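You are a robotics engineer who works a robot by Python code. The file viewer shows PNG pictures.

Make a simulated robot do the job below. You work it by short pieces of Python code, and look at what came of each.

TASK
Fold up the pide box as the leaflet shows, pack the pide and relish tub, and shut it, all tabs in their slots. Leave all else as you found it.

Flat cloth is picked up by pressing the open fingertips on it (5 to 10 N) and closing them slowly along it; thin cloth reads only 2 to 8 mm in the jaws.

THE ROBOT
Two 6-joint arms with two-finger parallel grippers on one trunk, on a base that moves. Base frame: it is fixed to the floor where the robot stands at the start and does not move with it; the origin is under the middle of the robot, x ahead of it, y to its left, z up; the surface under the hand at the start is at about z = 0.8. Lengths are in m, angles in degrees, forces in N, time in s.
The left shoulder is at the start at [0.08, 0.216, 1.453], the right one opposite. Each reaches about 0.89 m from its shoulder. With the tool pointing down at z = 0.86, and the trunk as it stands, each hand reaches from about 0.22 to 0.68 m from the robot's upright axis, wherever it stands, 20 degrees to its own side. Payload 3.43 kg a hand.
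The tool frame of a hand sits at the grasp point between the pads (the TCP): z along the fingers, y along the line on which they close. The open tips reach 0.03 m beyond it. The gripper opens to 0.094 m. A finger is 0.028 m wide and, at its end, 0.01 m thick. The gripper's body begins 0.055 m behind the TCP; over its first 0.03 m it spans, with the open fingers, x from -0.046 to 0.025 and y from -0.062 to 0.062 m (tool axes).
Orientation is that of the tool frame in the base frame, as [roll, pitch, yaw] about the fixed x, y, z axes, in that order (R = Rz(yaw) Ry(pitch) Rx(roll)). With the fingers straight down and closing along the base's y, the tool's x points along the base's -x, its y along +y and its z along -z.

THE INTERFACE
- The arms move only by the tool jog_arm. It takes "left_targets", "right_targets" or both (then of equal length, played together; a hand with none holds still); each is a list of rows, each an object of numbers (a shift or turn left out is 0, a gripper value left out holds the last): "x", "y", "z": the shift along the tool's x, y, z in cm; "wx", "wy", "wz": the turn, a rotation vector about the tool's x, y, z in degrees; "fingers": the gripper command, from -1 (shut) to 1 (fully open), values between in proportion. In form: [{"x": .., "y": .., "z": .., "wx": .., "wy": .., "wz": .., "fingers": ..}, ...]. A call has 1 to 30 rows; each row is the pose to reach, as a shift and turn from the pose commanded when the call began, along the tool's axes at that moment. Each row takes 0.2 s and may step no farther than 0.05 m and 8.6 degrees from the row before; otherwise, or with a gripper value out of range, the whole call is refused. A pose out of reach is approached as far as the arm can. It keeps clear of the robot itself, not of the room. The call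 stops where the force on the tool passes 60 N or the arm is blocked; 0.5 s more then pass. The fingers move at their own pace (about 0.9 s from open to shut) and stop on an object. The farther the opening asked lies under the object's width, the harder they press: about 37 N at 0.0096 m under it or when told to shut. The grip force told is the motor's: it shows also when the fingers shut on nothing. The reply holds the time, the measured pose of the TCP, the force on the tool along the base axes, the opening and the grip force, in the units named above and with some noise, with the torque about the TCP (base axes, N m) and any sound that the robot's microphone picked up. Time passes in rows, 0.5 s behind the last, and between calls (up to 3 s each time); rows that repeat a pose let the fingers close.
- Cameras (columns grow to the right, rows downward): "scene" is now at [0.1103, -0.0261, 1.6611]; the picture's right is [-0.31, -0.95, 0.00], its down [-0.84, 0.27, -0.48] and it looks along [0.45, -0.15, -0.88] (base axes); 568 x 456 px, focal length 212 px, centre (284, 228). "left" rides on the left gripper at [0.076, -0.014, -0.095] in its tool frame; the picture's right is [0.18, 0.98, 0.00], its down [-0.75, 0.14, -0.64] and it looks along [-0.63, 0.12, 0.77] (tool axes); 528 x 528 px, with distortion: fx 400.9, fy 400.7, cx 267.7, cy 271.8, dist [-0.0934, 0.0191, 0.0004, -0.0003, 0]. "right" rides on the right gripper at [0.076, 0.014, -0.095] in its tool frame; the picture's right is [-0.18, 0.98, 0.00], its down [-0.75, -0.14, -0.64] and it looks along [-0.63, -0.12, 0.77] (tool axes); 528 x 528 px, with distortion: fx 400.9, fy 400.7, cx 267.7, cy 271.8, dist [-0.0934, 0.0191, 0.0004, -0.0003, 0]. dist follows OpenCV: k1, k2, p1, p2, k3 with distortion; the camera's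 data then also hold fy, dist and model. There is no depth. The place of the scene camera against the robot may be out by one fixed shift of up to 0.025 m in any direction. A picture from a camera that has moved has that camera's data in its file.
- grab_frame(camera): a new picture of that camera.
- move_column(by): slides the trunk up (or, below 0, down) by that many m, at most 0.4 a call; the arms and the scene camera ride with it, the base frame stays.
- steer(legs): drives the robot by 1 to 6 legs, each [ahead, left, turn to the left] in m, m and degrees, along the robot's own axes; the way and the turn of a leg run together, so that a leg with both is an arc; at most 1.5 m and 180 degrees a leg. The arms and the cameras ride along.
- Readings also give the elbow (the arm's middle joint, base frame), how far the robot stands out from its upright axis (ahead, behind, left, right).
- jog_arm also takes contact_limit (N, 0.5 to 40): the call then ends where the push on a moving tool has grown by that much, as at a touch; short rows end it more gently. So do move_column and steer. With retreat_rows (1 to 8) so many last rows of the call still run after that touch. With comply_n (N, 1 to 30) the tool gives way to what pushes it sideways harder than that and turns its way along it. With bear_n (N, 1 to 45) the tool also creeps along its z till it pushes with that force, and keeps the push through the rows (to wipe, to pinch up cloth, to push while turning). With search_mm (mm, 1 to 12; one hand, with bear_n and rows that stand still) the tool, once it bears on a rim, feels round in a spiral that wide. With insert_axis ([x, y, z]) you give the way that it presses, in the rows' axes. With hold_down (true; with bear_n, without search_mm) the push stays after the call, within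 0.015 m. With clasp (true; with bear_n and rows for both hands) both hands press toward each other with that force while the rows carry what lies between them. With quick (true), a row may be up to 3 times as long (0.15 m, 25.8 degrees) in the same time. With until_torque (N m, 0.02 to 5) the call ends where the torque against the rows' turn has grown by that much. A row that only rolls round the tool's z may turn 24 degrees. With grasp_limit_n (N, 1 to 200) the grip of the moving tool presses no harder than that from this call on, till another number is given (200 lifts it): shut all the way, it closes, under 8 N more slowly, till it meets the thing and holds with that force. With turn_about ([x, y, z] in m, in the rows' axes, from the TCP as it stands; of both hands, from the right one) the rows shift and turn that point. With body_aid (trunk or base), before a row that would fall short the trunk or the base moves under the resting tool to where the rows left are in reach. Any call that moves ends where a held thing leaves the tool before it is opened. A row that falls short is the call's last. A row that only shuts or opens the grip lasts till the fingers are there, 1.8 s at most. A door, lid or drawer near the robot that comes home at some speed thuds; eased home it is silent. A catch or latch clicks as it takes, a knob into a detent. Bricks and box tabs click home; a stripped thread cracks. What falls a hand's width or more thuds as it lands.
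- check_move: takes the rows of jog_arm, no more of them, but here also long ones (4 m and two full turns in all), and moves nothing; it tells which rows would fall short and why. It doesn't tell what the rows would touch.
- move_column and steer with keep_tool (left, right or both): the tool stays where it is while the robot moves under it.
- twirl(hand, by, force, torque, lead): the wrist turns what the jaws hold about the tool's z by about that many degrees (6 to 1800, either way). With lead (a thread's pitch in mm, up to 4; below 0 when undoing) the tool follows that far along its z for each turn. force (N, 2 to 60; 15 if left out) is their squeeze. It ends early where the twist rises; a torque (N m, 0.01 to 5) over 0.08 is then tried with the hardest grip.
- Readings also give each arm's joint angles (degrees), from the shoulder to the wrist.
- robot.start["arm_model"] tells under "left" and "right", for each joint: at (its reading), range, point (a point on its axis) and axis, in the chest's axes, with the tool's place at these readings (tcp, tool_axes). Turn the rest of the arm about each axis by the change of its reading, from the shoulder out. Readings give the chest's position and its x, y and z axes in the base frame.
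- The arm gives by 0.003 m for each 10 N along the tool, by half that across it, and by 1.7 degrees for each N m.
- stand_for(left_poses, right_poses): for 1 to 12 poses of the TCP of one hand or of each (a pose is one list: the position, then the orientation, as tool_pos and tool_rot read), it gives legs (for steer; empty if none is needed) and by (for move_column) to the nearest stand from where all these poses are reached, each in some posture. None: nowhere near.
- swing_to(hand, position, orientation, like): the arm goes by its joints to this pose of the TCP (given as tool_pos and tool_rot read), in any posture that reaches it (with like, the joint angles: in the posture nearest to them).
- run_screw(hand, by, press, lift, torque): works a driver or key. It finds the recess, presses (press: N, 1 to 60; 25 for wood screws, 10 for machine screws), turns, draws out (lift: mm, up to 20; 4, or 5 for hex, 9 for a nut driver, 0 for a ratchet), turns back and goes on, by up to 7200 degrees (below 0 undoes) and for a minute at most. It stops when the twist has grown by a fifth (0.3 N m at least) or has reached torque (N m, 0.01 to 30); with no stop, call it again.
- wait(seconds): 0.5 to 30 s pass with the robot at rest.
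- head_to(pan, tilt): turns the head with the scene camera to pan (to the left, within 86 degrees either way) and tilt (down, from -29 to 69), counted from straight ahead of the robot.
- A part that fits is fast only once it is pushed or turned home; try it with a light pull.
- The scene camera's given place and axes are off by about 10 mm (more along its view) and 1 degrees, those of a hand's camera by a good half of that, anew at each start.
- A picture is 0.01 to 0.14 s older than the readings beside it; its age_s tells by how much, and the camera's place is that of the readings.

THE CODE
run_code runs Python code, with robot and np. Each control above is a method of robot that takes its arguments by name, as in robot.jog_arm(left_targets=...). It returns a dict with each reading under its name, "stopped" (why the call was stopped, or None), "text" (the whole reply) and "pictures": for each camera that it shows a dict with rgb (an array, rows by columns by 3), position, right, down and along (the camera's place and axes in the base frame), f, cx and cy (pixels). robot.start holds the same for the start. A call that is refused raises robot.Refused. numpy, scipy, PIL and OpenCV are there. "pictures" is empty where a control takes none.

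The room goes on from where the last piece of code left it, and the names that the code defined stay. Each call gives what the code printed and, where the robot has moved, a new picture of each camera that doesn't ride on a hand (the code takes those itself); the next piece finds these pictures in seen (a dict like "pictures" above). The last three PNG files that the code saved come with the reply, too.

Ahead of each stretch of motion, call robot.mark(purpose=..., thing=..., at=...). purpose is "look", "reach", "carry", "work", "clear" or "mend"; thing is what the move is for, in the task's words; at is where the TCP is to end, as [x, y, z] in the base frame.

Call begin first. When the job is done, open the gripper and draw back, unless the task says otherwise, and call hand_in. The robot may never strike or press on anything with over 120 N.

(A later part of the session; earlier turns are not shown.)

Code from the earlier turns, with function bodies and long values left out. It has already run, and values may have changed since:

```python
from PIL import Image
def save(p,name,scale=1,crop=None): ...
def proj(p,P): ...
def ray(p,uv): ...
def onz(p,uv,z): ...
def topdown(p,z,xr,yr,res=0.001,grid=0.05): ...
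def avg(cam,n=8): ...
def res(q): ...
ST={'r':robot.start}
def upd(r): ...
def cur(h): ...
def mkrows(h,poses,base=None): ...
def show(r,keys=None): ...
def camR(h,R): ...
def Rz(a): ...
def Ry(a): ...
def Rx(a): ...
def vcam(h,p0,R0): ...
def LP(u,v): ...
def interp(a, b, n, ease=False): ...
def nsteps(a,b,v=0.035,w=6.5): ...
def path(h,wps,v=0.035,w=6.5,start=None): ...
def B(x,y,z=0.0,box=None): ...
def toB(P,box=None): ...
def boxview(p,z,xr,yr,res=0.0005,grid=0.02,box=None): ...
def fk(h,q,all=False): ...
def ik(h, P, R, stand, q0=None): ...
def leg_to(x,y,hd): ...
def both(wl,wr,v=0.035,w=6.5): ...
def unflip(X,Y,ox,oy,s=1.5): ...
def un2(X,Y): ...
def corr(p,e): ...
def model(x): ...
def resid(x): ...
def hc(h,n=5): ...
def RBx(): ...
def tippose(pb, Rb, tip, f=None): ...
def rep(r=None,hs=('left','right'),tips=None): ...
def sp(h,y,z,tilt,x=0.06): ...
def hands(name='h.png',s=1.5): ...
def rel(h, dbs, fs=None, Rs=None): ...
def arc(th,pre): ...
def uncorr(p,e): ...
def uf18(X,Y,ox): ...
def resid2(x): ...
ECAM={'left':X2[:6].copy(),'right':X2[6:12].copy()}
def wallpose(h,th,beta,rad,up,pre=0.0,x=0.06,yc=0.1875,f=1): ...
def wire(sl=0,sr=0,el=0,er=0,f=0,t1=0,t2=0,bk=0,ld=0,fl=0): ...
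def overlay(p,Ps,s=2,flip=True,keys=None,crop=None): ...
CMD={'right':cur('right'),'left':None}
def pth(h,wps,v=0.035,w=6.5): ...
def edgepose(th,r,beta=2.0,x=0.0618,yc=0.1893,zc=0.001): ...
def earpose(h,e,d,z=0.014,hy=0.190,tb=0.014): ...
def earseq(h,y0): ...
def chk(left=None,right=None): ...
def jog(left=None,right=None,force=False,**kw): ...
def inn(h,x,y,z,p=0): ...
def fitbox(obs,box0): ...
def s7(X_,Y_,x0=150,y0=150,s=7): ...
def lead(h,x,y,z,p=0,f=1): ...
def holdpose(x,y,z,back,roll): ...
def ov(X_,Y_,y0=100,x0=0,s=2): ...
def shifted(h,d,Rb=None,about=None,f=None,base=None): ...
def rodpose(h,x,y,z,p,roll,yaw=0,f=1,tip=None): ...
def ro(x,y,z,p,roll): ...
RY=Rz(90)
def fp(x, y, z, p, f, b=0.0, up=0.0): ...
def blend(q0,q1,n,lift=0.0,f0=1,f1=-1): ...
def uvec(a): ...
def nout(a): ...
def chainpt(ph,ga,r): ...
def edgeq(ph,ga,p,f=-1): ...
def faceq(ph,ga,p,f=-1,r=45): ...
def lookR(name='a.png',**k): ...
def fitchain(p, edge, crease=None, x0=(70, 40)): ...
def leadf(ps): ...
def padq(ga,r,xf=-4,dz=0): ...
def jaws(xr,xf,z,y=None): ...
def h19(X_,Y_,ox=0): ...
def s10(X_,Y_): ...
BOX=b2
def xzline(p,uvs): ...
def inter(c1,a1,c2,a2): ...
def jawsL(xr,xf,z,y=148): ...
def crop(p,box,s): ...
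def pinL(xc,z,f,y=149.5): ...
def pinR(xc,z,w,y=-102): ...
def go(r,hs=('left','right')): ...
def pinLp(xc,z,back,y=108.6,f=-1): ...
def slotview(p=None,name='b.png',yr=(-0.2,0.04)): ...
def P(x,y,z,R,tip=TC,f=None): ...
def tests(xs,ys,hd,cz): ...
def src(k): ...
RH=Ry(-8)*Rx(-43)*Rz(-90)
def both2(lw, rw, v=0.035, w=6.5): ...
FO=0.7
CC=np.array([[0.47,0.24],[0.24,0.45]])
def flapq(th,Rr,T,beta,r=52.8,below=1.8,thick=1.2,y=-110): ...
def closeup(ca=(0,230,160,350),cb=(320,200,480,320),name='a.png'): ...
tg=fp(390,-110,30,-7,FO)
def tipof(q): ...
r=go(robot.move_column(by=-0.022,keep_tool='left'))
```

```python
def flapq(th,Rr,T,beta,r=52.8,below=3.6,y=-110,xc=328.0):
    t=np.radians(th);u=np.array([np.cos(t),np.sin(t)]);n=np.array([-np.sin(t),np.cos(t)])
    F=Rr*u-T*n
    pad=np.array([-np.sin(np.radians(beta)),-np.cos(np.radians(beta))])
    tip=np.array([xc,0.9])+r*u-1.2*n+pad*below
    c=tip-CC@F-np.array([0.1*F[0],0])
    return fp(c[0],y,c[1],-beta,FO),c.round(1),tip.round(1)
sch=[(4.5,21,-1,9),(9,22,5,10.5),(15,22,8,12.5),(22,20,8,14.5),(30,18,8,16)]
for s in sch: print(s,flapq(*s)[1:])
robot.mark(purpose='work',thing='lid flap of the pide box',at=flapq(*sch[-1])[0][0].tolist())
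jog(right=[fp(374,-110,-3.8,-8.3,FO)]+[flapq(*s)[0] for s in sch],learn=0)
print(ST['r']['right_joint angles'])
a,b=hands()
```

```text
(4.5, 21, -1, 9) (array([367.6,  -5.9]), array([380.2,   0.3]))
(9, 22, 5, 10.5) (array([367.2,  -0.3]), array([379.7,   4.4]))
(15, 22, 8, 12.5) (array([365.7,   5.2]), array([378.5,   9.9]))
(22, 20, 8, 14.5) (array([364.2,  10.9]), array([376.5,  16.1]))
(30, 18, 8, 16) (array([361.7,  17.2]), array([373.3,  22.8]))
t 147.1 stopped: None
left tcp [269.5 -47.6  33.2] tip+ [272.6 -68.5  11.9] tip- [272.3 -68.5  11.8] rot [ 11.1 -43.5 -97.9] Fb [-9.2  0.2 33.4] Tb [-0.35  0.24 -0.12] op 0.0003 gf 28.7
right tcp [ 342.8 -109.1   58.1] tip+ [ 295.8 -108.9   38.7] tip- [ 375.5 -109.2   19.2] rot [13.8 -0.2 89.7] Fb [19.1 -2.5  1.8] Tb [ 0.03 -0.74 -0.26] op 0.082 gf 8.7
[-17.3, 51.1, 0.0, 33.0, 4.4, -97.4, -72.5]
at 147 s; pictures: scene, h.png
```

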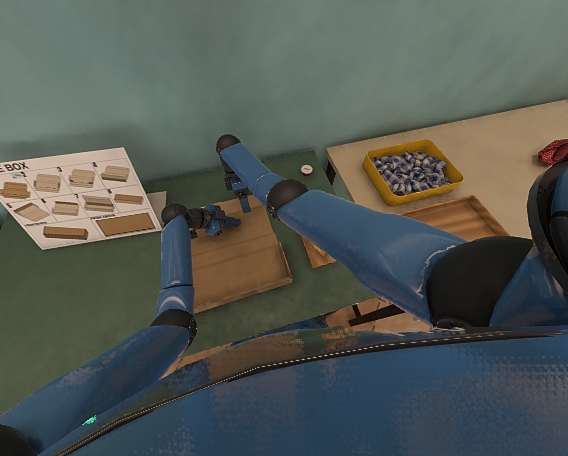

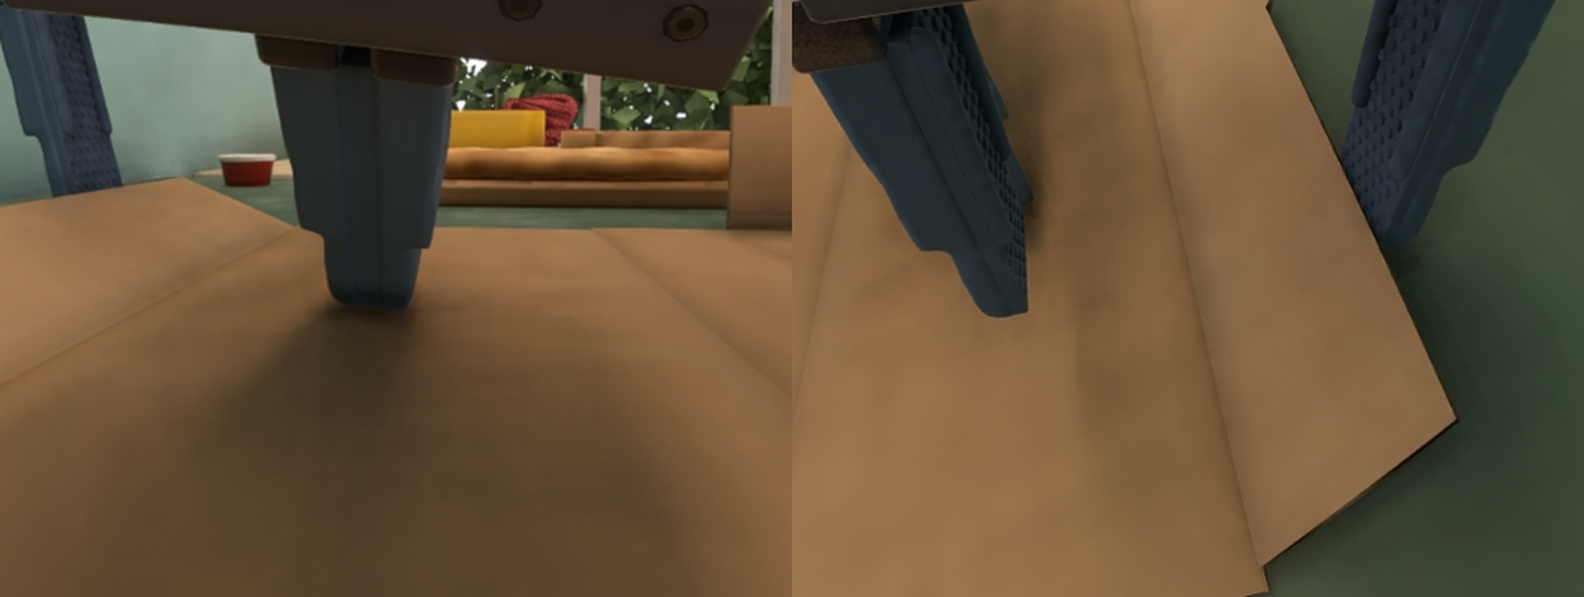

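```python
C2=np.array([[0.68,0.1],[0.08,0.45]])
def flapq(th,Rr,T,beta,r=52.8,below=3.6,y=-110,xc=327.5):
    t=np.radians(th);u=np.array([np.cos(t),np.sin(t)]);n=np.array([-np.sin(t),np.cos(t)])
    F=Rr*u-T*n
    pad=np.array([-np.sin(np.radians(beta)),-np.cos(np.radians(beta))])
    tip=np.array([xc,0.9])+r*u-1.2*n+pad*below
    c=tip-C2@F
    return fp(c[0],y,c[1],-beta,FO),c.round(1),tip.round(1)
def mom(xc=327.5):
    r=ST['r'];p,R=cur('right');tp=toB(p+R.apply([0,-r['right_opening']/2,0.03]))*1000;F=RBx().inv().apply(r['right_wrist_force'])
    d=np.array([tp[0]-xc,tp[2]-0.9]);print('   angle',np.degrees(np.arctan2(d[1],d[0])).round(1),'r',np.linalg.norm(d).round(1),'M',((d[1]*F[0]-d[0]*F[2])/1000).round(3),'R',((d[0]*F[0]+d[1]*F[2])/np.linalg.norm(d)).round(1))
mom()
s1=[(36,17,7.5,16),(47,15,8,16),(58,13,8,15.5),(69,11,8.5,14.5),(80,9,9,12,48.5,0),(92,8,9.5,9.5,47.5,0)]
s2=[(104,7,10,7.5,47,0),(116,6,10.5,6,46.5,0),(128,6,11,5,46,0),(138,6,11.5,4,46,0)]
print(chk(None,[flapq(*s)[0] for s in s1+s2]))
for s in s1+s2: print(s,flapq(*s)[1:])
robot.mark(purpose='work',thing='lid flap of the pide box',at=flapq(*s2[-1])[0][0].tolist())
jog(right=[flapq(*s)[0] for s in s1],learn=0);mom()
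a,b=hands()
```

```text
angle 20.9 r 51.3 M 0.263 R 18.5
every row is in reach
(36, 17, 7.5, 16) (array([357.2,  24.3]), array([369.9,  27.5]))
(47, 15, 8, 16) (array([351.9,  31.5]), array([363.4,  35.2]))
(58, 13, 8, 15.5) (array([345.6,  37.4]), array([355.5,  41.6]))
(69, 11, 8.5, 14.5) (array([337.8,  42.1]), array([346.6,  46.3]))
(80, 9, 9, 12, 48.5, 0) (array([329.3,  44.3]), array([337.1,  48.5]))
(92, 8, 9.5, 9.5, 47.5, 0) (array([319.9,  43.9]), array([327. ,  48.4]))
(104, 7, 10, 7.5, 47, 0) (array([310.9,  42. ]), array([317.3,  46.8]))
(116, 6, 10.5, 6, 46.5, 0) (array([302.6,  38.2]), array([308.2,  43.2]))
(128, 6, 11, 5, 46, 0) (array([295.6,  32.3]), array([300.1,  37.9]))
(138, 6, 11.5, 4, 46, 0) (array([290.7,  26.7]), array([294.1,  32.6]))
t 148.7 stopped: None
left tcp [269.3 -47.6  33.2] tip+ [272.6 -68.4  11.9] tip- [272.3 -68.4  11.9] rot [ 11.6 -43.5 -98.2] Fb [-6.3 -1.6 31.8] Tb [-0.38  0.12 -0.09] op 0.0003 gf 28.3
right tcp [ 287.1 -109.8   80.9] tip+ [ 243.  -109.9   57.2] tip- [ 322.2 -109.4   45.2] rot [ 8.6 -0.3 90.3] Fb [4.8 3.  2. ] Tb [ 0.14 -0.26  0.01] op 0.0801 gf 2.3
   angle 96.8 r 44.7 M 0.225 R 1.4
at 149 s; pictures: scene, h.png
```

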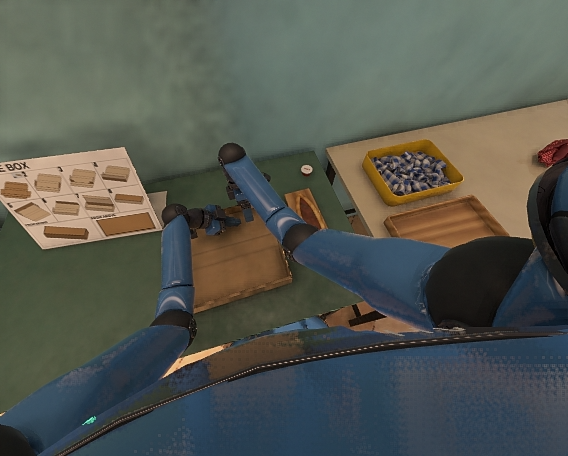

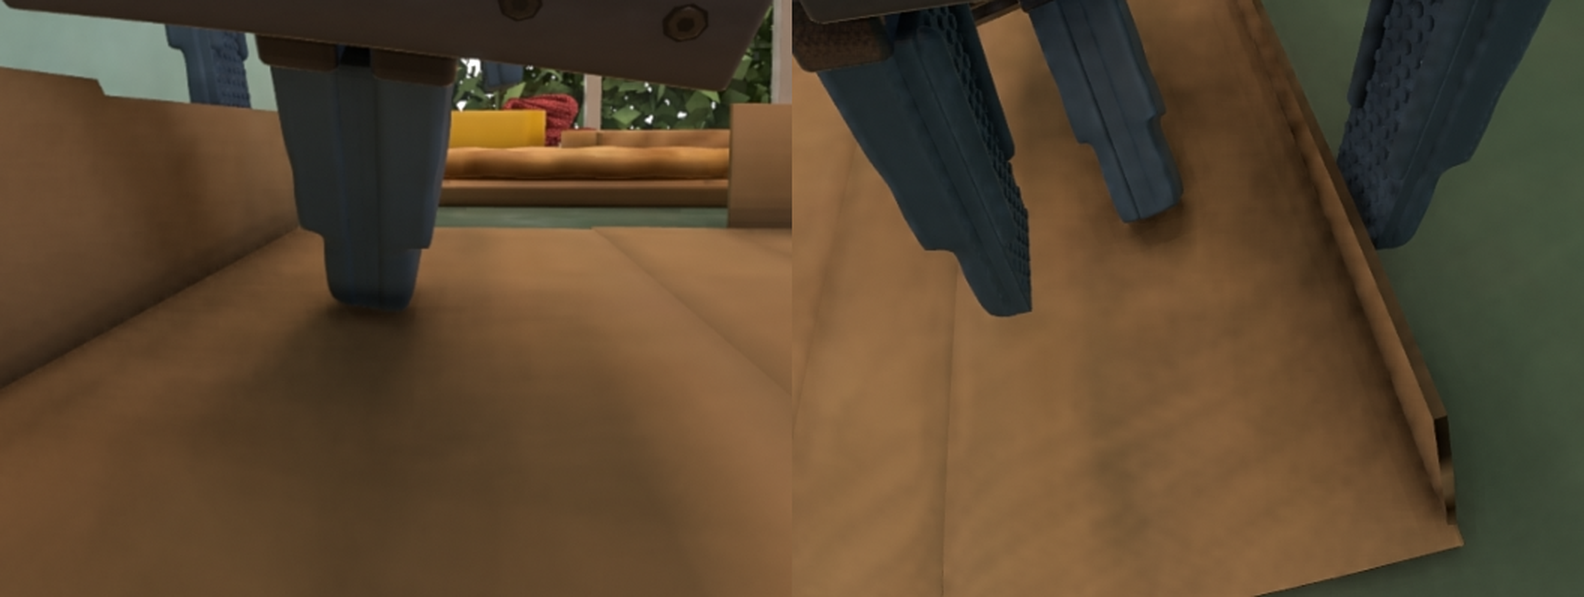

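```python
s2=[(108,3,5.5,7.5,45,0),(120,3,6,6,45,0),(131,3,6.5,5,45,0),(141,3,7,4,45,0)]
jog(right=[flapq(*s,xc=328)[0] for s in s2],learn=0);mom(328)
a=hc('left',3);b=hc('right',3)
s3=[(128,0,4,4,45.5,0),(114,0,2.5,3,46,0),(102,0,2,2,46,0)]
jog(right=[flapq(*s,xc=328)[0] for s in s3],learn=0);mom(328)
a2=hc('left',3);b2=hc('right',3)
def ww(**k): return wire(90,90,90,90,90,90,90,**k)
Image.fromarray(np.hstack([overlay(b,[ww(fl=135),ww(fl=145)],2,True,keys=['fl','ld']),overlay(b2,[ww(fl=90),ww(fl=100)],2,True,keys=['fl','ld'])])).resize((1900,950)).save('h_ov.png')
```

```text
t 149.8 stopped: None
left tcp [269.3 -47.7  33.2] tip+ [272.6 -68.6  11.9] tip- [272.3 -68.5  11.9] rot [ 11.7 -43.5 -98.3] Fb [-5.6 -0.4 30.9] Tb [-0.36  0.13 -0.02] op 0.0003 gf 28.9
right tcp [ 256.5 -110.2   60.2] tip+ [ 215.  -110.4   32.5] tip- [ 294.6 -109.8   28. ] rot [ 3.3 -0.2 90.4] Fb [2.2 1.4 5.4] Tb [ 0.04 -0.26  0.04] op 0.0797 gf 0.8
   angle 141.0 r 43.0 M 0.241 R 1.7
t 150.9 stopped: None
left tcp [269.4 -47.6  33.2] tip+ [272.7 -68.5  11.9] tip- [272.4 -68.5  11.9] rot [ 11.6 -43.5 -98.1] Fb [-5.5 -1.  30.9] Tb [-0.37  0.17 -0.09] op 0.0003 gf 28.9
right tcp [ 282.1 -110.6   77.9] tip+ [ 241.3 -110.7   49.2] tip- [ 321.  -110.4   46.7] rot [ 1.8 -0.1 90.2] Fb [ 1.2 -0.2  0. ] Tb [ 0.02 -0.01 -0.03] op 0.0797 gf 1.3
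   angle 98.7 r 46.3 M 0.054 R -0.2
at 151 s; pictures: scene, h_ov.png
```

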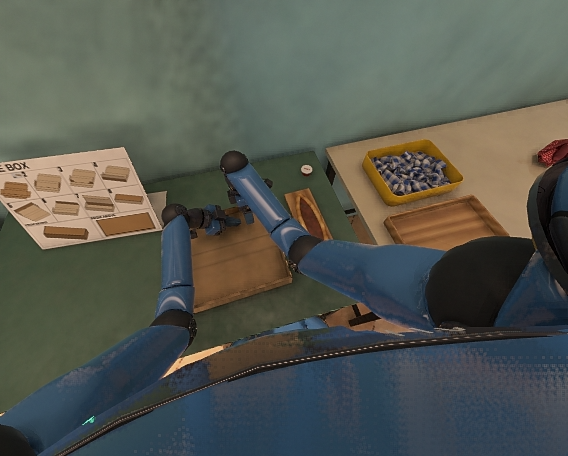

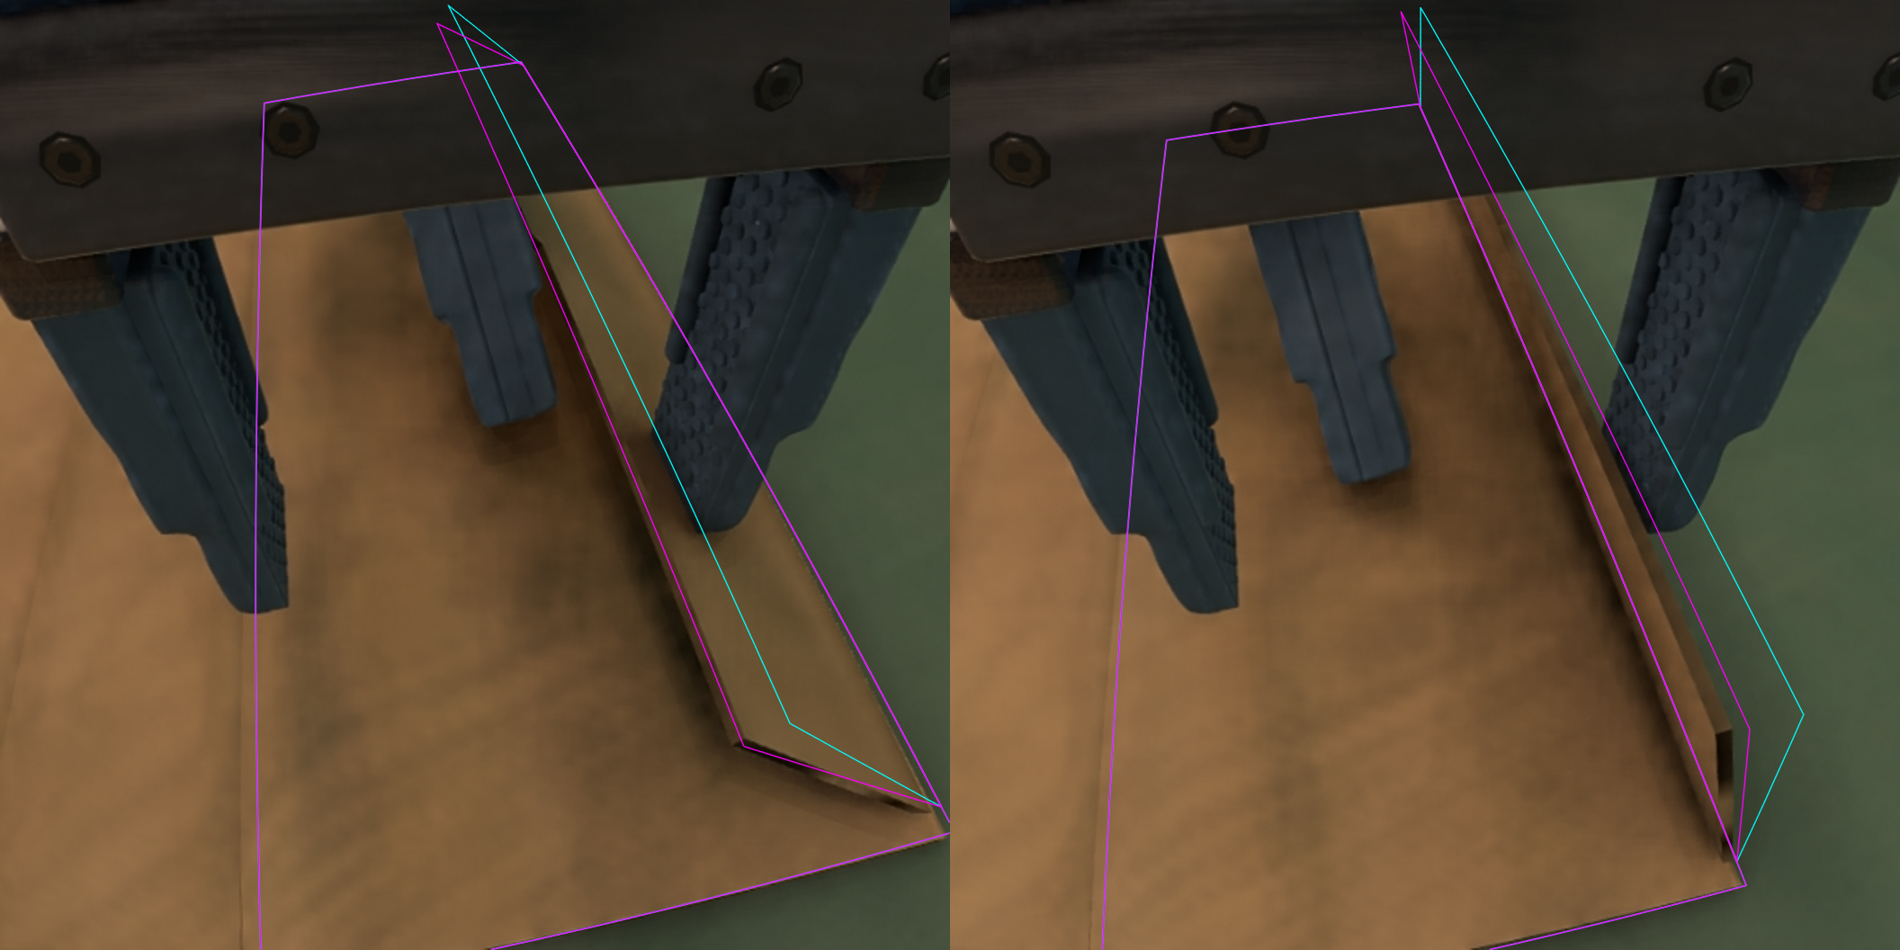

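```python
BOX['o']=BOX['o']+RBx().apply([-0.0025,0,0])
r=ST['r'];cp=np.array(r['chest position']);st=[cp[0],cp[1],r['robot x, y, heading'][2],cp[2]]
def Kpt(t1,t2):
    a=np.radians(t1);b=np.radians(t1+t2)
    return np.array([142,1.0])+56.5*np.array([np.cos(a),np.sin(a)])+132.5*np.array([np.cos(b),np.sin(b)])
def lidq(t1,t2,p,lean,y=-125,rr=31,f=-1,out=0):
    K=Kpt(t1,t2);d=K-[142,1];K=K+out*d/np.linalg.norm(d)
    ps=np.radians(90+p);e=K+rr*np.array([np.cos(ps),np.sin(ps)])
    return P(e[0],y,e[1],Ry(-p)*Rx(lean)*RY,f=f)
for lean in [0,20,30,40]:
    print('lean',lean);q=r['right_joint angles']
    for t1,t2,p in [(0,0,0),(20,8,24),(45,14,48),(65,14,66),(80,14,78),(90,14,85)]:
        o=ik('right',*lidq(t1,t2,p,lean)[:2],st,q);q=o[0];print('  ',t1,p,*o)
RH2=Ry(-10)*Rx(-12)*Rz(-90)
q=r['left_joint angles']
for pz in [(200,-10,38),(120,55,25),(95,60,4)]:
    o=ik('left',*P(*pz,RH2)[:2],st,q);print(pz,*o)
```

```text
lean 0
   0 0 [ -18.   34.    0.   66.    0. -100.  -72.] 0.0 [ 0.3  -0.14 -0.28] [ 0.61 -0.05 -0.26]
   20 24 [-23.  18.   0. 104.  -9. -99. -70.] 0.0 [ 0.21 -0.16 -0.33] [ 0.48 -0.05 -0.2 ]
   45 48 [-34.  -1.   0. 130. -25. -87. -64.] 0.0 [ 0.11 -0.2  -0.36] [ 0.33 -0.05 -0.19]
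   65 66 [-49. -17.   0. 136. -47. -71. -46.] 0.0 [ 0.03 -0.27 -0.36] [ 0.23 -0.05 -0.23]
   80 78 [-65. -26.   0. 134. -70. -71. -24.] 0.0 [ 0.03 -0.33 -0.34] [ 0.16 -0.05 -0.28]
   90 85 [-76. -29.   0. 129. -82. -77. -11.] 0.0 [ 0.04 -0.36 -0.33] [ 0.12 -0.05 -0.32]
lean 20
   0 0 [ -9.  31.   0.  70.  20. -97. -77.] 0.0 [ 0.29 -0.18 -0.29] [ 0.61 -0.13 -0.27]
   20 24 [-12.  14.   0. 107.  15. -93. -78.] 0.0 [ 0.2  -0.19 -0.34] [ 0.49 -0.13 -0.21]
   45 48 [-19.  -6.   0. 133.   6. -76. -79.] 0.0 [ 0.08 -0.22 -0.36] [ 0.34 -0.13 -0.2 ]
   65 66 [-29. -25.   0. 141.  -9. -49. -72.] 0.0 [-0.03 -0.27 -0.34] [ 0.24 -0.13 -0.24]
   80 78 [-43. -37.   0. 139. -46. -32. -40.] 0.0 [-0.06 -0.35 -0.31] [ 0.17 -0.13 -0.28]
   90 85 [-58. -42.   0. 134. -79. -38.  -9.] 0.0 [-0.04 -0.4  -0.29] [ 0.14 -0.13 -0.32]
lean 30
   0 0 [ -5.  30.   0.  68.  30. -94. -81.] 0.0 [ 0.29 -0.2  -0.3 ] [ 0.61 -0.16 -0.29]
   20 24 [ -7.  13.   0. 105.  27. -90. -82.] 0.0 [ 0.2  -0.2  -0.34] [ 0.49 -0.16 -0.23]
   45 48 [-11.  -6.   0. 131.  23. -75. -89.] 0.0 [ 0.08 -0.22 -0.36] [ 0.35 -0.16 -0.21]
   65 66 [-16. -26.   0. 140.  20. -47. -97.] 0.0 [-0.04 -0.25 -0.34] [ 0.25 -0.16 -0.25]
   80 78 [-25. -39.   0. 139.  15. -21. -99.] 0.0 [-0.1  -0.3  -0.31] [ 0.19 -0.16 -0.29]
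   90 85 [-35. -45.   0. 135. -46.  -7. -41.] 0.0 [-0.11 -0.35 -0.28] [ 0.15 -0.16 -0.32]
lean 40
   0 0 [ -2.  29.   0.  65.  40. -92. -86.] 0.0 [ 0.29 -0.21 -0.3 ] [ 0.61 -0.2  -0.31]
   20 24 [ -2.  13.   0. 101.  39. -89. -88.] 0.0 [ 0.2  -0.21 -0.34] [ 0.5  -0.2  -0.25]
   45 48 [ -3.  -6.   0. 127.  39. -76. -98.] 0.0 [ 0.08 -0.22 -0.36] [ 0.37 -0.2  -0.23]
   65 66 [  -5.  -23.    0.  137.   45.  -55. -117.] 0.0 [-0.03 -0.23 -0.35] [ 0.28 -0.2  -0.26]
   80 78 [  -8.  -36.    0.  137.   60.  -38. -142.] 0.0 [-0.1  -0.24 -0.31] [ 0.21 -0.2  -0.29]
   90 85 [ -11.  -43.    0.  134.   80.  -30. -167.] 0.0 [-0.14 -0.26 -0.29] [ 0.18 -0.2  -0.32]
(200, -10, 38) [ -15.    5.    0.  110.    9. -102.  -73.] 0.0 [ 0.14  0.2  -0.36] [ 0.44  0.12 -0.26]
(120, 55, 25) [  -7.  -10.    0.  123.   11. -101.  -81.] 0.0 [ 0.05  0.22 -0.36] [ 0.36  0.18 -0.27]
(95, 60, 4) [ -6. -15.   0. 123.  11. -97. -82.] 0.0 [ 0.02  0.22 -0.36] [ 0.33  0.19 -0.29]
at 151 s; pictures: none, as the robot has not moved
```

```python
CMD['right']=cur('right');CMD['left']=shifted('left',(0,0,-12),base=cur('left'))[:2]
RH2=Ry(-20)*Rx(-10)*Rz(-90);LEAN=25;YP=-115
fw=lambda w: w/47-1
L,R=both2([P(266,-64,24,RH,f=-1),P(205,-25,36,Ry(-12)*Rx(-30)*Rz(-90),f=-1),P(115,20,32,Ry(-18)*Rx(-14)*Rz(-90),f=-1),P(78,30,14,RH2,f=-1)],
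          [P(305,-111,42,Rx(8)*RY,f=fw(72)),P(323,-113,35,Rx(18)*RY,f=fw(44)),lidq(0,0,0,LEAN,YP,f=fw(16))],v=0.036)
print(len(L),chk(L,R))
robot.mark(purpose='reach',thing='lid flap, pinched to raise the back wall and lid',at=R[-1][0].tolist())
jog(left=L,right=R,learn=1)
a=hc('left',3);b=hc('right',3)
Image.fromarray(np.hstack([overlay(a,[ww(fl=88)],2,True),overlay(b,[ww(fl=88)],2,True,keys=['fl','ld'])])).resize((1900,950)).save('h_ov.png')
```

```text
9 every row is in reach
t 153.1 stopped: None
left tcp [67.9 35.7 43.3] tip+ [78.  31.1 15.4] tip- [77.7 31.1 15.3] rot [ 19.8  -8.3 -93.5] Fb [ 0.3 -0.3  0.2] Tb [-0.02  0.01  0.  ] op 0.0003 gf 28.3
right tcp [ 331.7 -128.1   57.5] tip+ [ 323.6 -115.2   30.4] tip- [ 339.4 -115.3   30.3] rot [  0.5 -25.2  89.5] Fb [ 0.1 -1.4  0. ] Tb [0.02 0.01 0.  ] op 0.0158 gf 0.3
at 153 s; pictures: scene, h_ov.png
```

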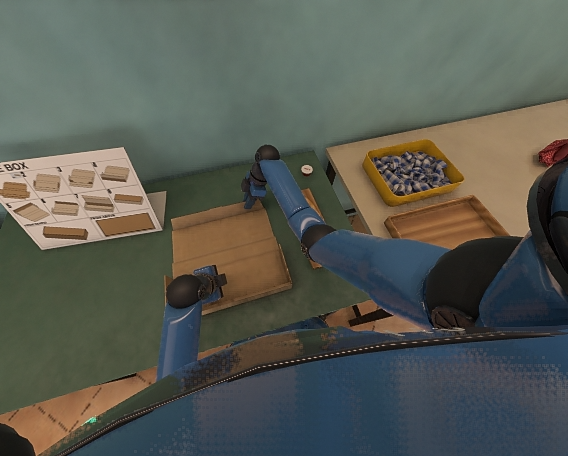

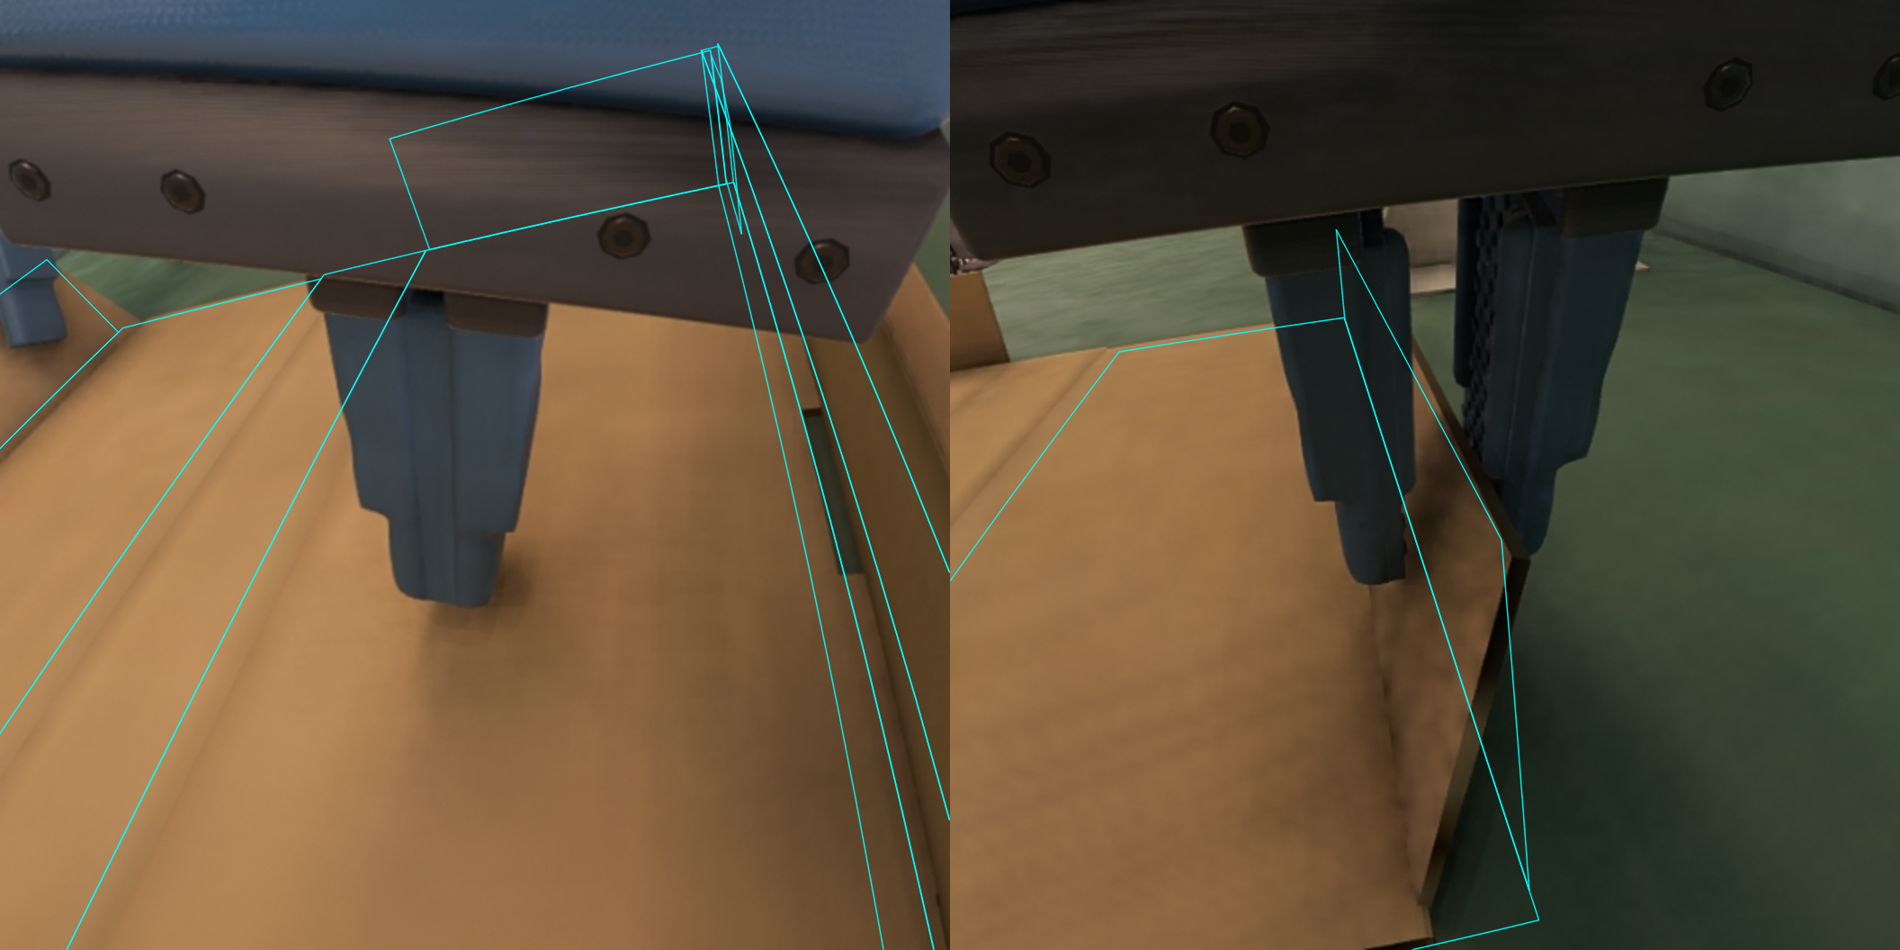

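```python
a=hc('left',6);b=hc('right',6);S=corr(avg('scene',6),ECAM['scene'])
Image.fromarray(boxview(a,0.002,(-0.03,0.22),(-0.2,0.16),res=0.0003,grid=0.01)).save('a.png')
Image.fromarray(boxview(b,0.002,(0.17,0.36),(-0.22,0.22),res=0.0003,grid=0.01)).save('b.png')
Image.fromarray(overlay(S,[ww(fl=88)],6,flip=False,crop=(150,180,340,330))).save('s_ov.png')
```

```text
at 153 s; pictures: a.png, b.png, s_ov.png
```

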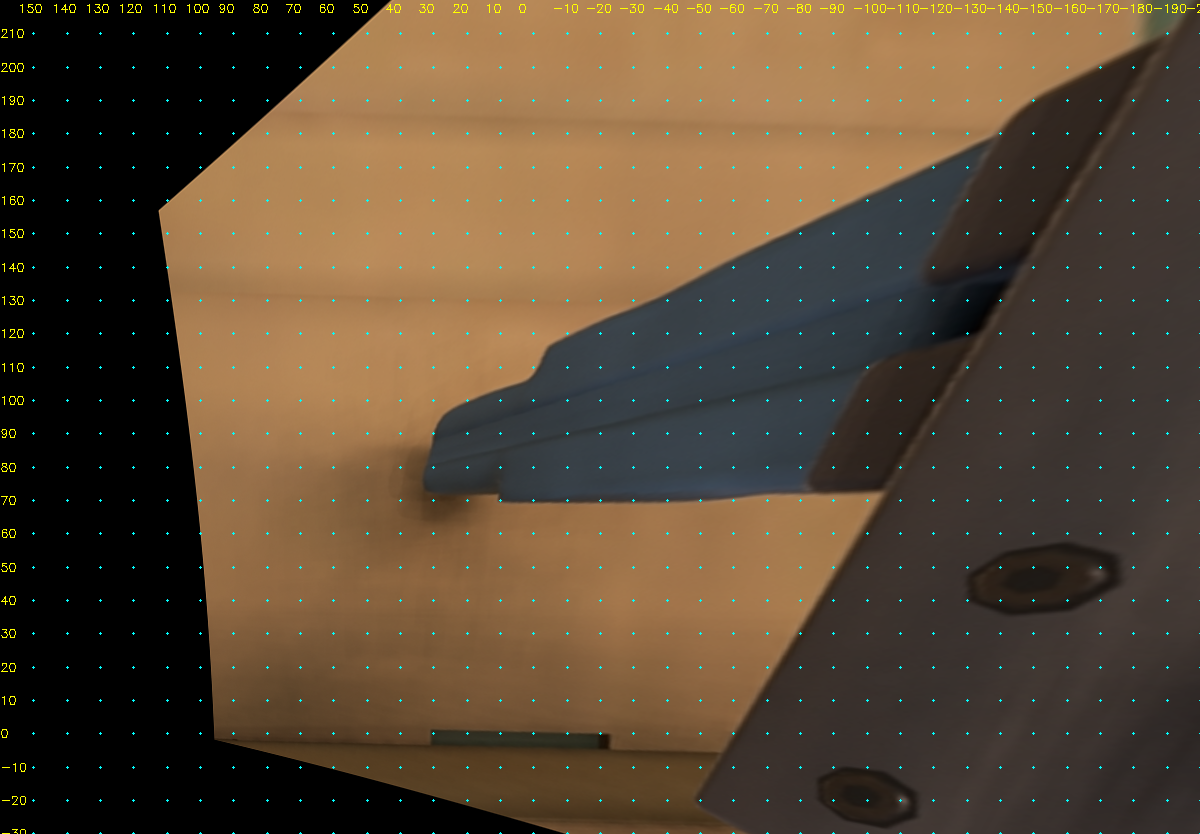

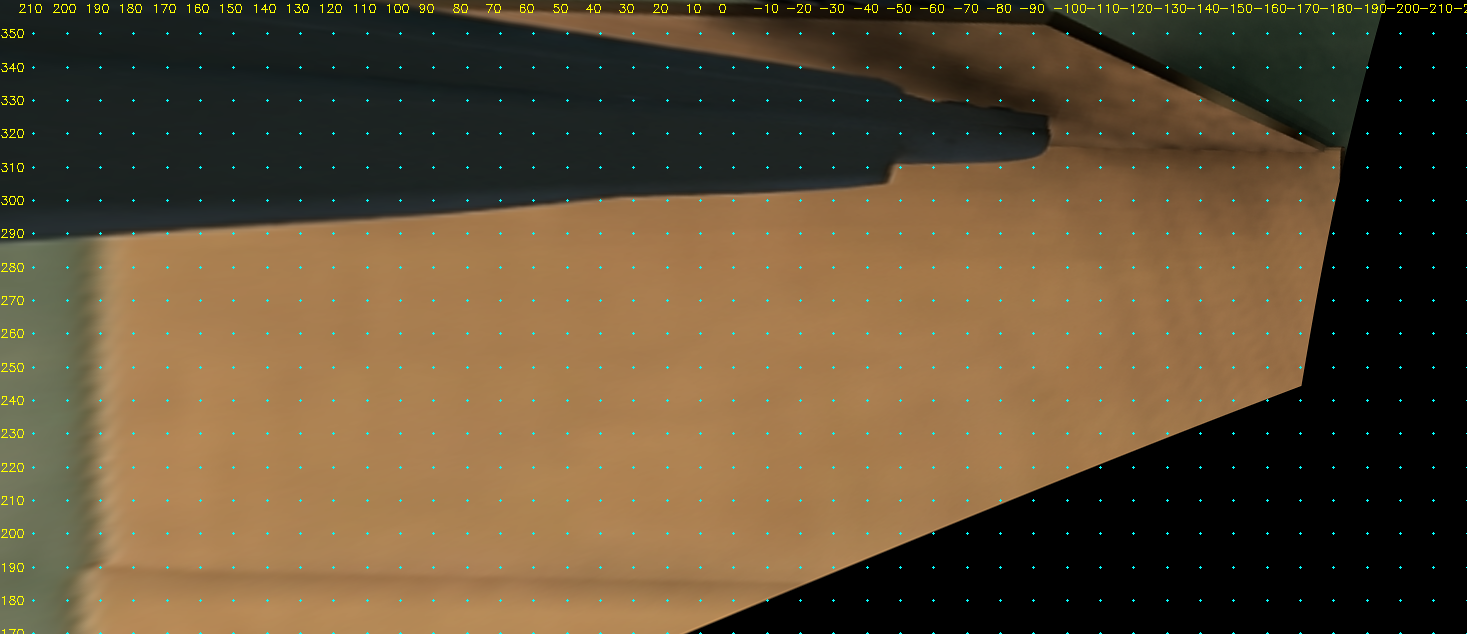

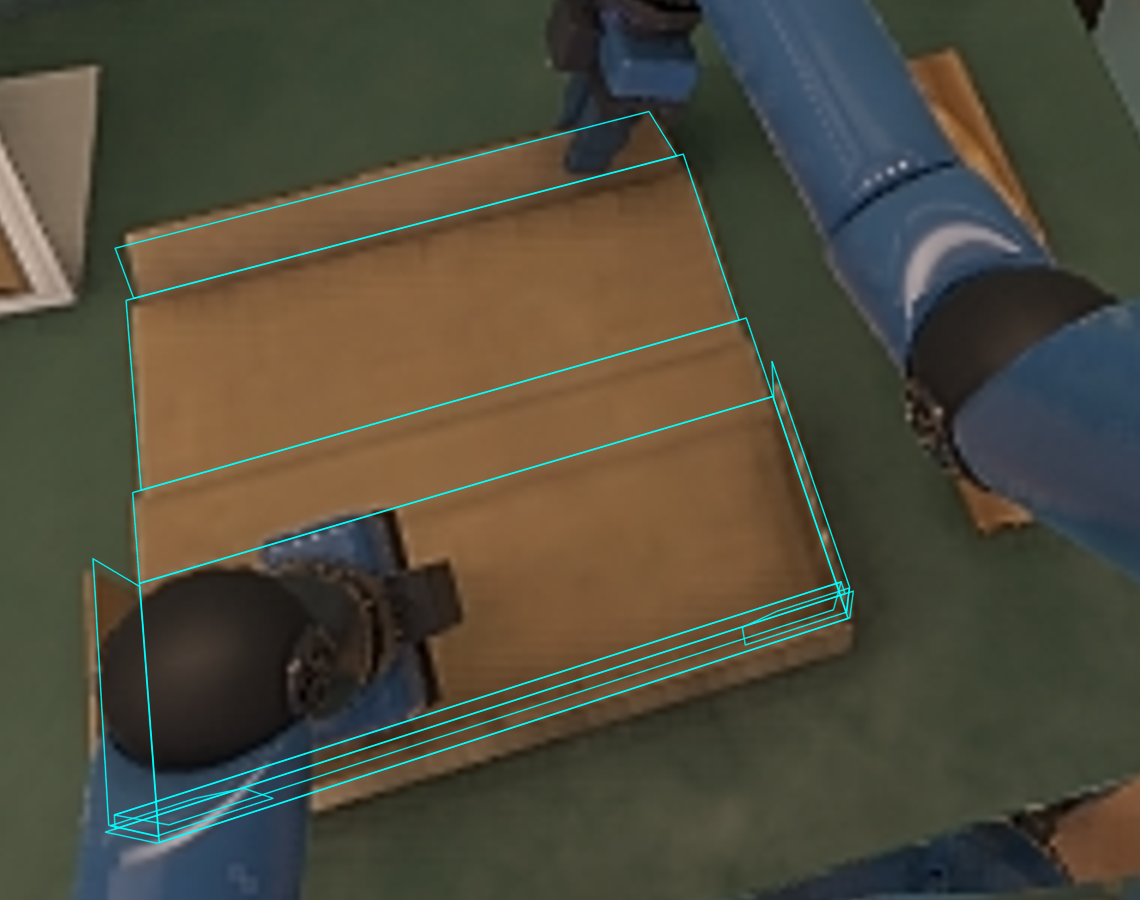

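```python
robot.mark(purpose='work',thing='lid flap, pinched to raise the back wall and lid',at=lidq(0,0,0,LEAN,YP)[0].tolist())
q=lidq(0,0,0,LEAN,YP)
jog(right=[(q[0],q[1],fw(8)),(q[0],q[1],-1)],learn=0)
a=hc('left',4);b=hc('right',4)
Image.fromarray(boxview(a,0.002,(-0.03,0.22),(-0.2,0.16),res=0.0003,grid=0.01)).save('a.png')
Image.fromarray(np.hstack([overlay(a,[ww(fl=90)],2,True),overlay(b,[ww(fl=90)],2,True,keys=['fl','ld'])])).resize((1900,950)).save('h_ov.png')
```

```text
t 158.6 stopped: None
left tcp [67.8 35.7 43.7] tip+ [77.8 30.9 15.8] tip- [77.6 30.9 15.7] rot [ 19.8  -8.4 -93.5] Fb [ 0.1  0.4 -0.9] Tb [-0.01  0.    0.04] op 0.0003 gf 29.1
right tcp [ 331.2 -128.6   59. ] tip+ [ 327.8 -115.8   31.9] tip- [ 334.3 -115.8   31.8] rot [  0.5 -25.2  89.7] Fb [-1.3 -0.2  7.1] Tb [-0.03  0.14  0.03] op 0.0065 gf 18.1
at 159 s; pictures: scene, a.png, h_ov.png
```

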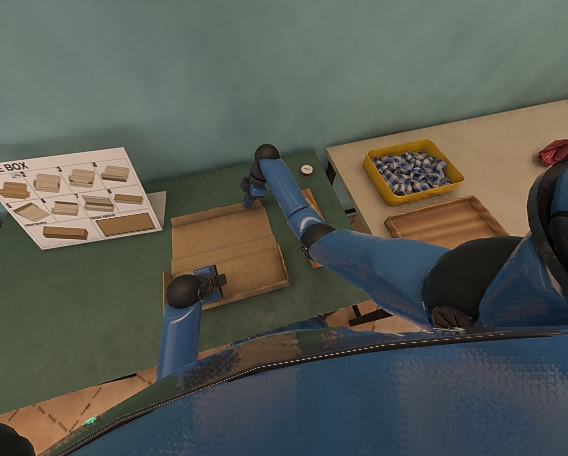

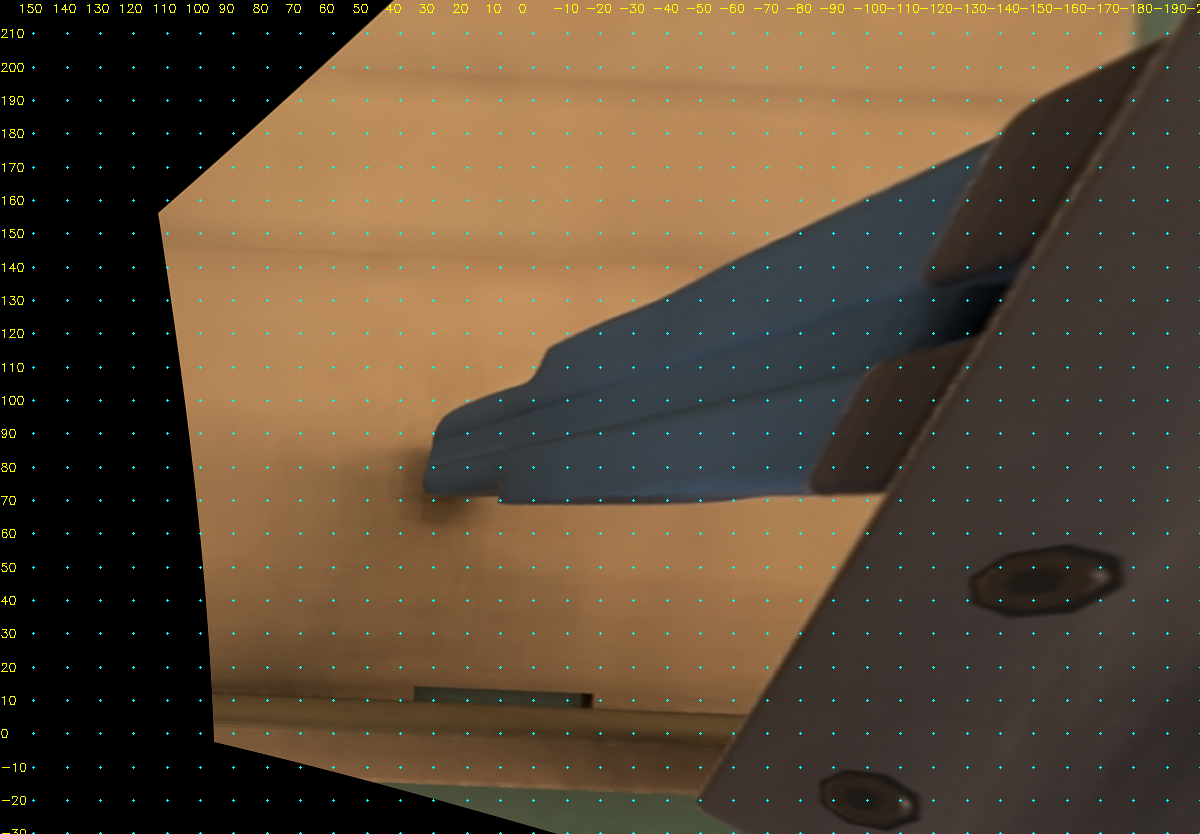

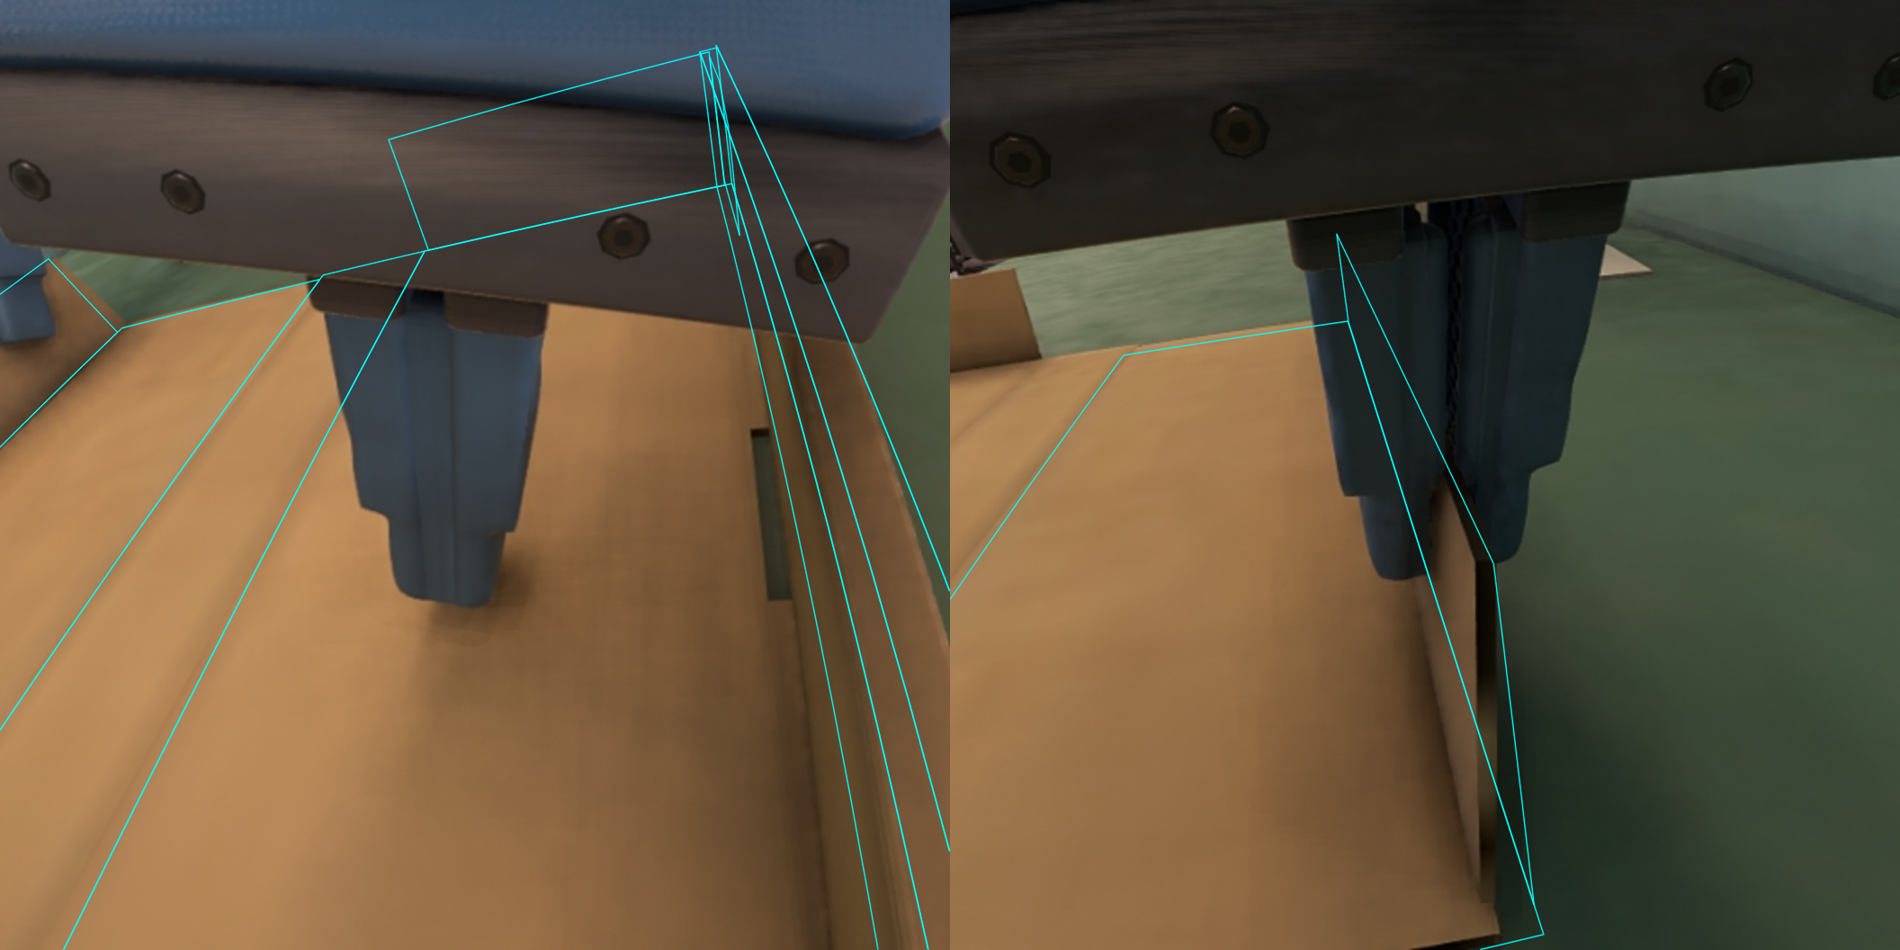

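```python
BOX['o']=BOX['o']+RBx().apply([0.0003,0.008,0]);BOX['a']-=2.4
rep()
robot.mark(purpose='work',thing='pide box floor, held down',at=shifted('left',(0,0,-8))[0].tolist())
ax=CMD['left'][1].inv().apply([0,0,-1]).tolist()
jog(left=[shifted('left',(0,0,-5))]+[shifted('left',(0,0,-8))]*4,bear_n=30,hold_down=True,insert_axis=ax)
G0=cur('right')
def liftq(t1,t2,p,out=0,f=-1):
    K=Kpt(t1,t2);d=K-[142,1];K=K+out*d/np.linalg.norm(d)
    Rw=RBx()*Ry(-p)*RBx().inv()
    return (B(K[0]/1000,0,K[1]/1000)+Rw.apply(G0[0]-B(0.331,0,0.001)),Rw*G0[1],f)
T1=np.linspace(0,90,16)[1:]
SCH=[(t,16*min(1,t/50),80*t/90,3.5*min(1,t/55)) for t in T1]
ps=[liftq(*s) for s in SCH]
print(chk(None,ps))
robot.mark(purpose='work',thing='pide box back wall and lid',at=ps[-1][0].tolist())
jog(right=ps[:8],learn=0)
S=corr(avg('scene',4),ECAM['scene']);b=hc('right',3);a=hc('left',3)
w=ww(bk=48,ld=15,fl=83+42.7-63)
Image.fromarray(overlay(S,[w],5,flip=False,crop=(140,150,380,340))).save('s_ov.png')
Image.fromarray(np.hstack([overlay(a,[w],2,True),overlay(b,[w],2,True)])).resize((1900,950)).save('h_ov.png')
```

```text
left tcp [66.3 30.5 43.7] tip+ [76.5 26.2 15.8] tip- [76.2 26.2 15.7] rot [ 19.8  -8.4 -91.1] Fb [ 0.1  0.4 -0.9] Tb [-0.01  0.    0.04] op 0.0003 gf 29.1
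right tcp [ 336.3 -122.6   59. ] tip+ [ 332.4 -110.    31.9] tip- [ 338.9 -109.7   31.8] rot [  0.5 -25.2  92.1] Fb [-1.3 -0.2  7.1] Tb [-0.04  0.14  0.03] op 0.0065 gf 18.1
t 159.8 stopped: None
left tcp [65.1 29.6 34. ] tip+ [75.8 25.5  6.3] tip- [75.6 25.4  6.2] rot [ 20.9  -8.1 -91.2] Fb [-2.6  2.5 30.9] Tb [ 0.37 -0.08 -0.02] op 0.0003 gf 28.6
right tcp [ 335.8 -121.6   59.2] tip+ [ 332.  -109.1   32. ] tip- [ 338.4 -108.8   32. ] rot [  0.2 -25.1  92.2] Fb [ 0.2 -0.1  3.4] Tb [-0.03  0.05  0.06] op 0.0064 gf 18.3
every row is in reach
t 161.9 stopped: None
left tcp [65.3 29.3 34. ] tip+ [76.  25.   6.3] tip- [75.7 25.   6.2] rot [ 20.8  -8.2 -91.2] Fb [-3.1  0.3 29.2] Tb [ 0.26 -0.07  0.02] op 0.0003 gf 28.5
right tcp [ 204.2 -122.2  209.4] tip+ [ 219.5 -109.7  186.6] tip- [ 224.4 -109.5  191. ] rot [-44.2 -16.7 108.8] Fb [-1.4  1.4 -6. ] Tb [-0.01  0.35  0.03] op 0.0065 gf 18.7
at 162 s; pictures: scene, s_ov.png, h_ov.png
```

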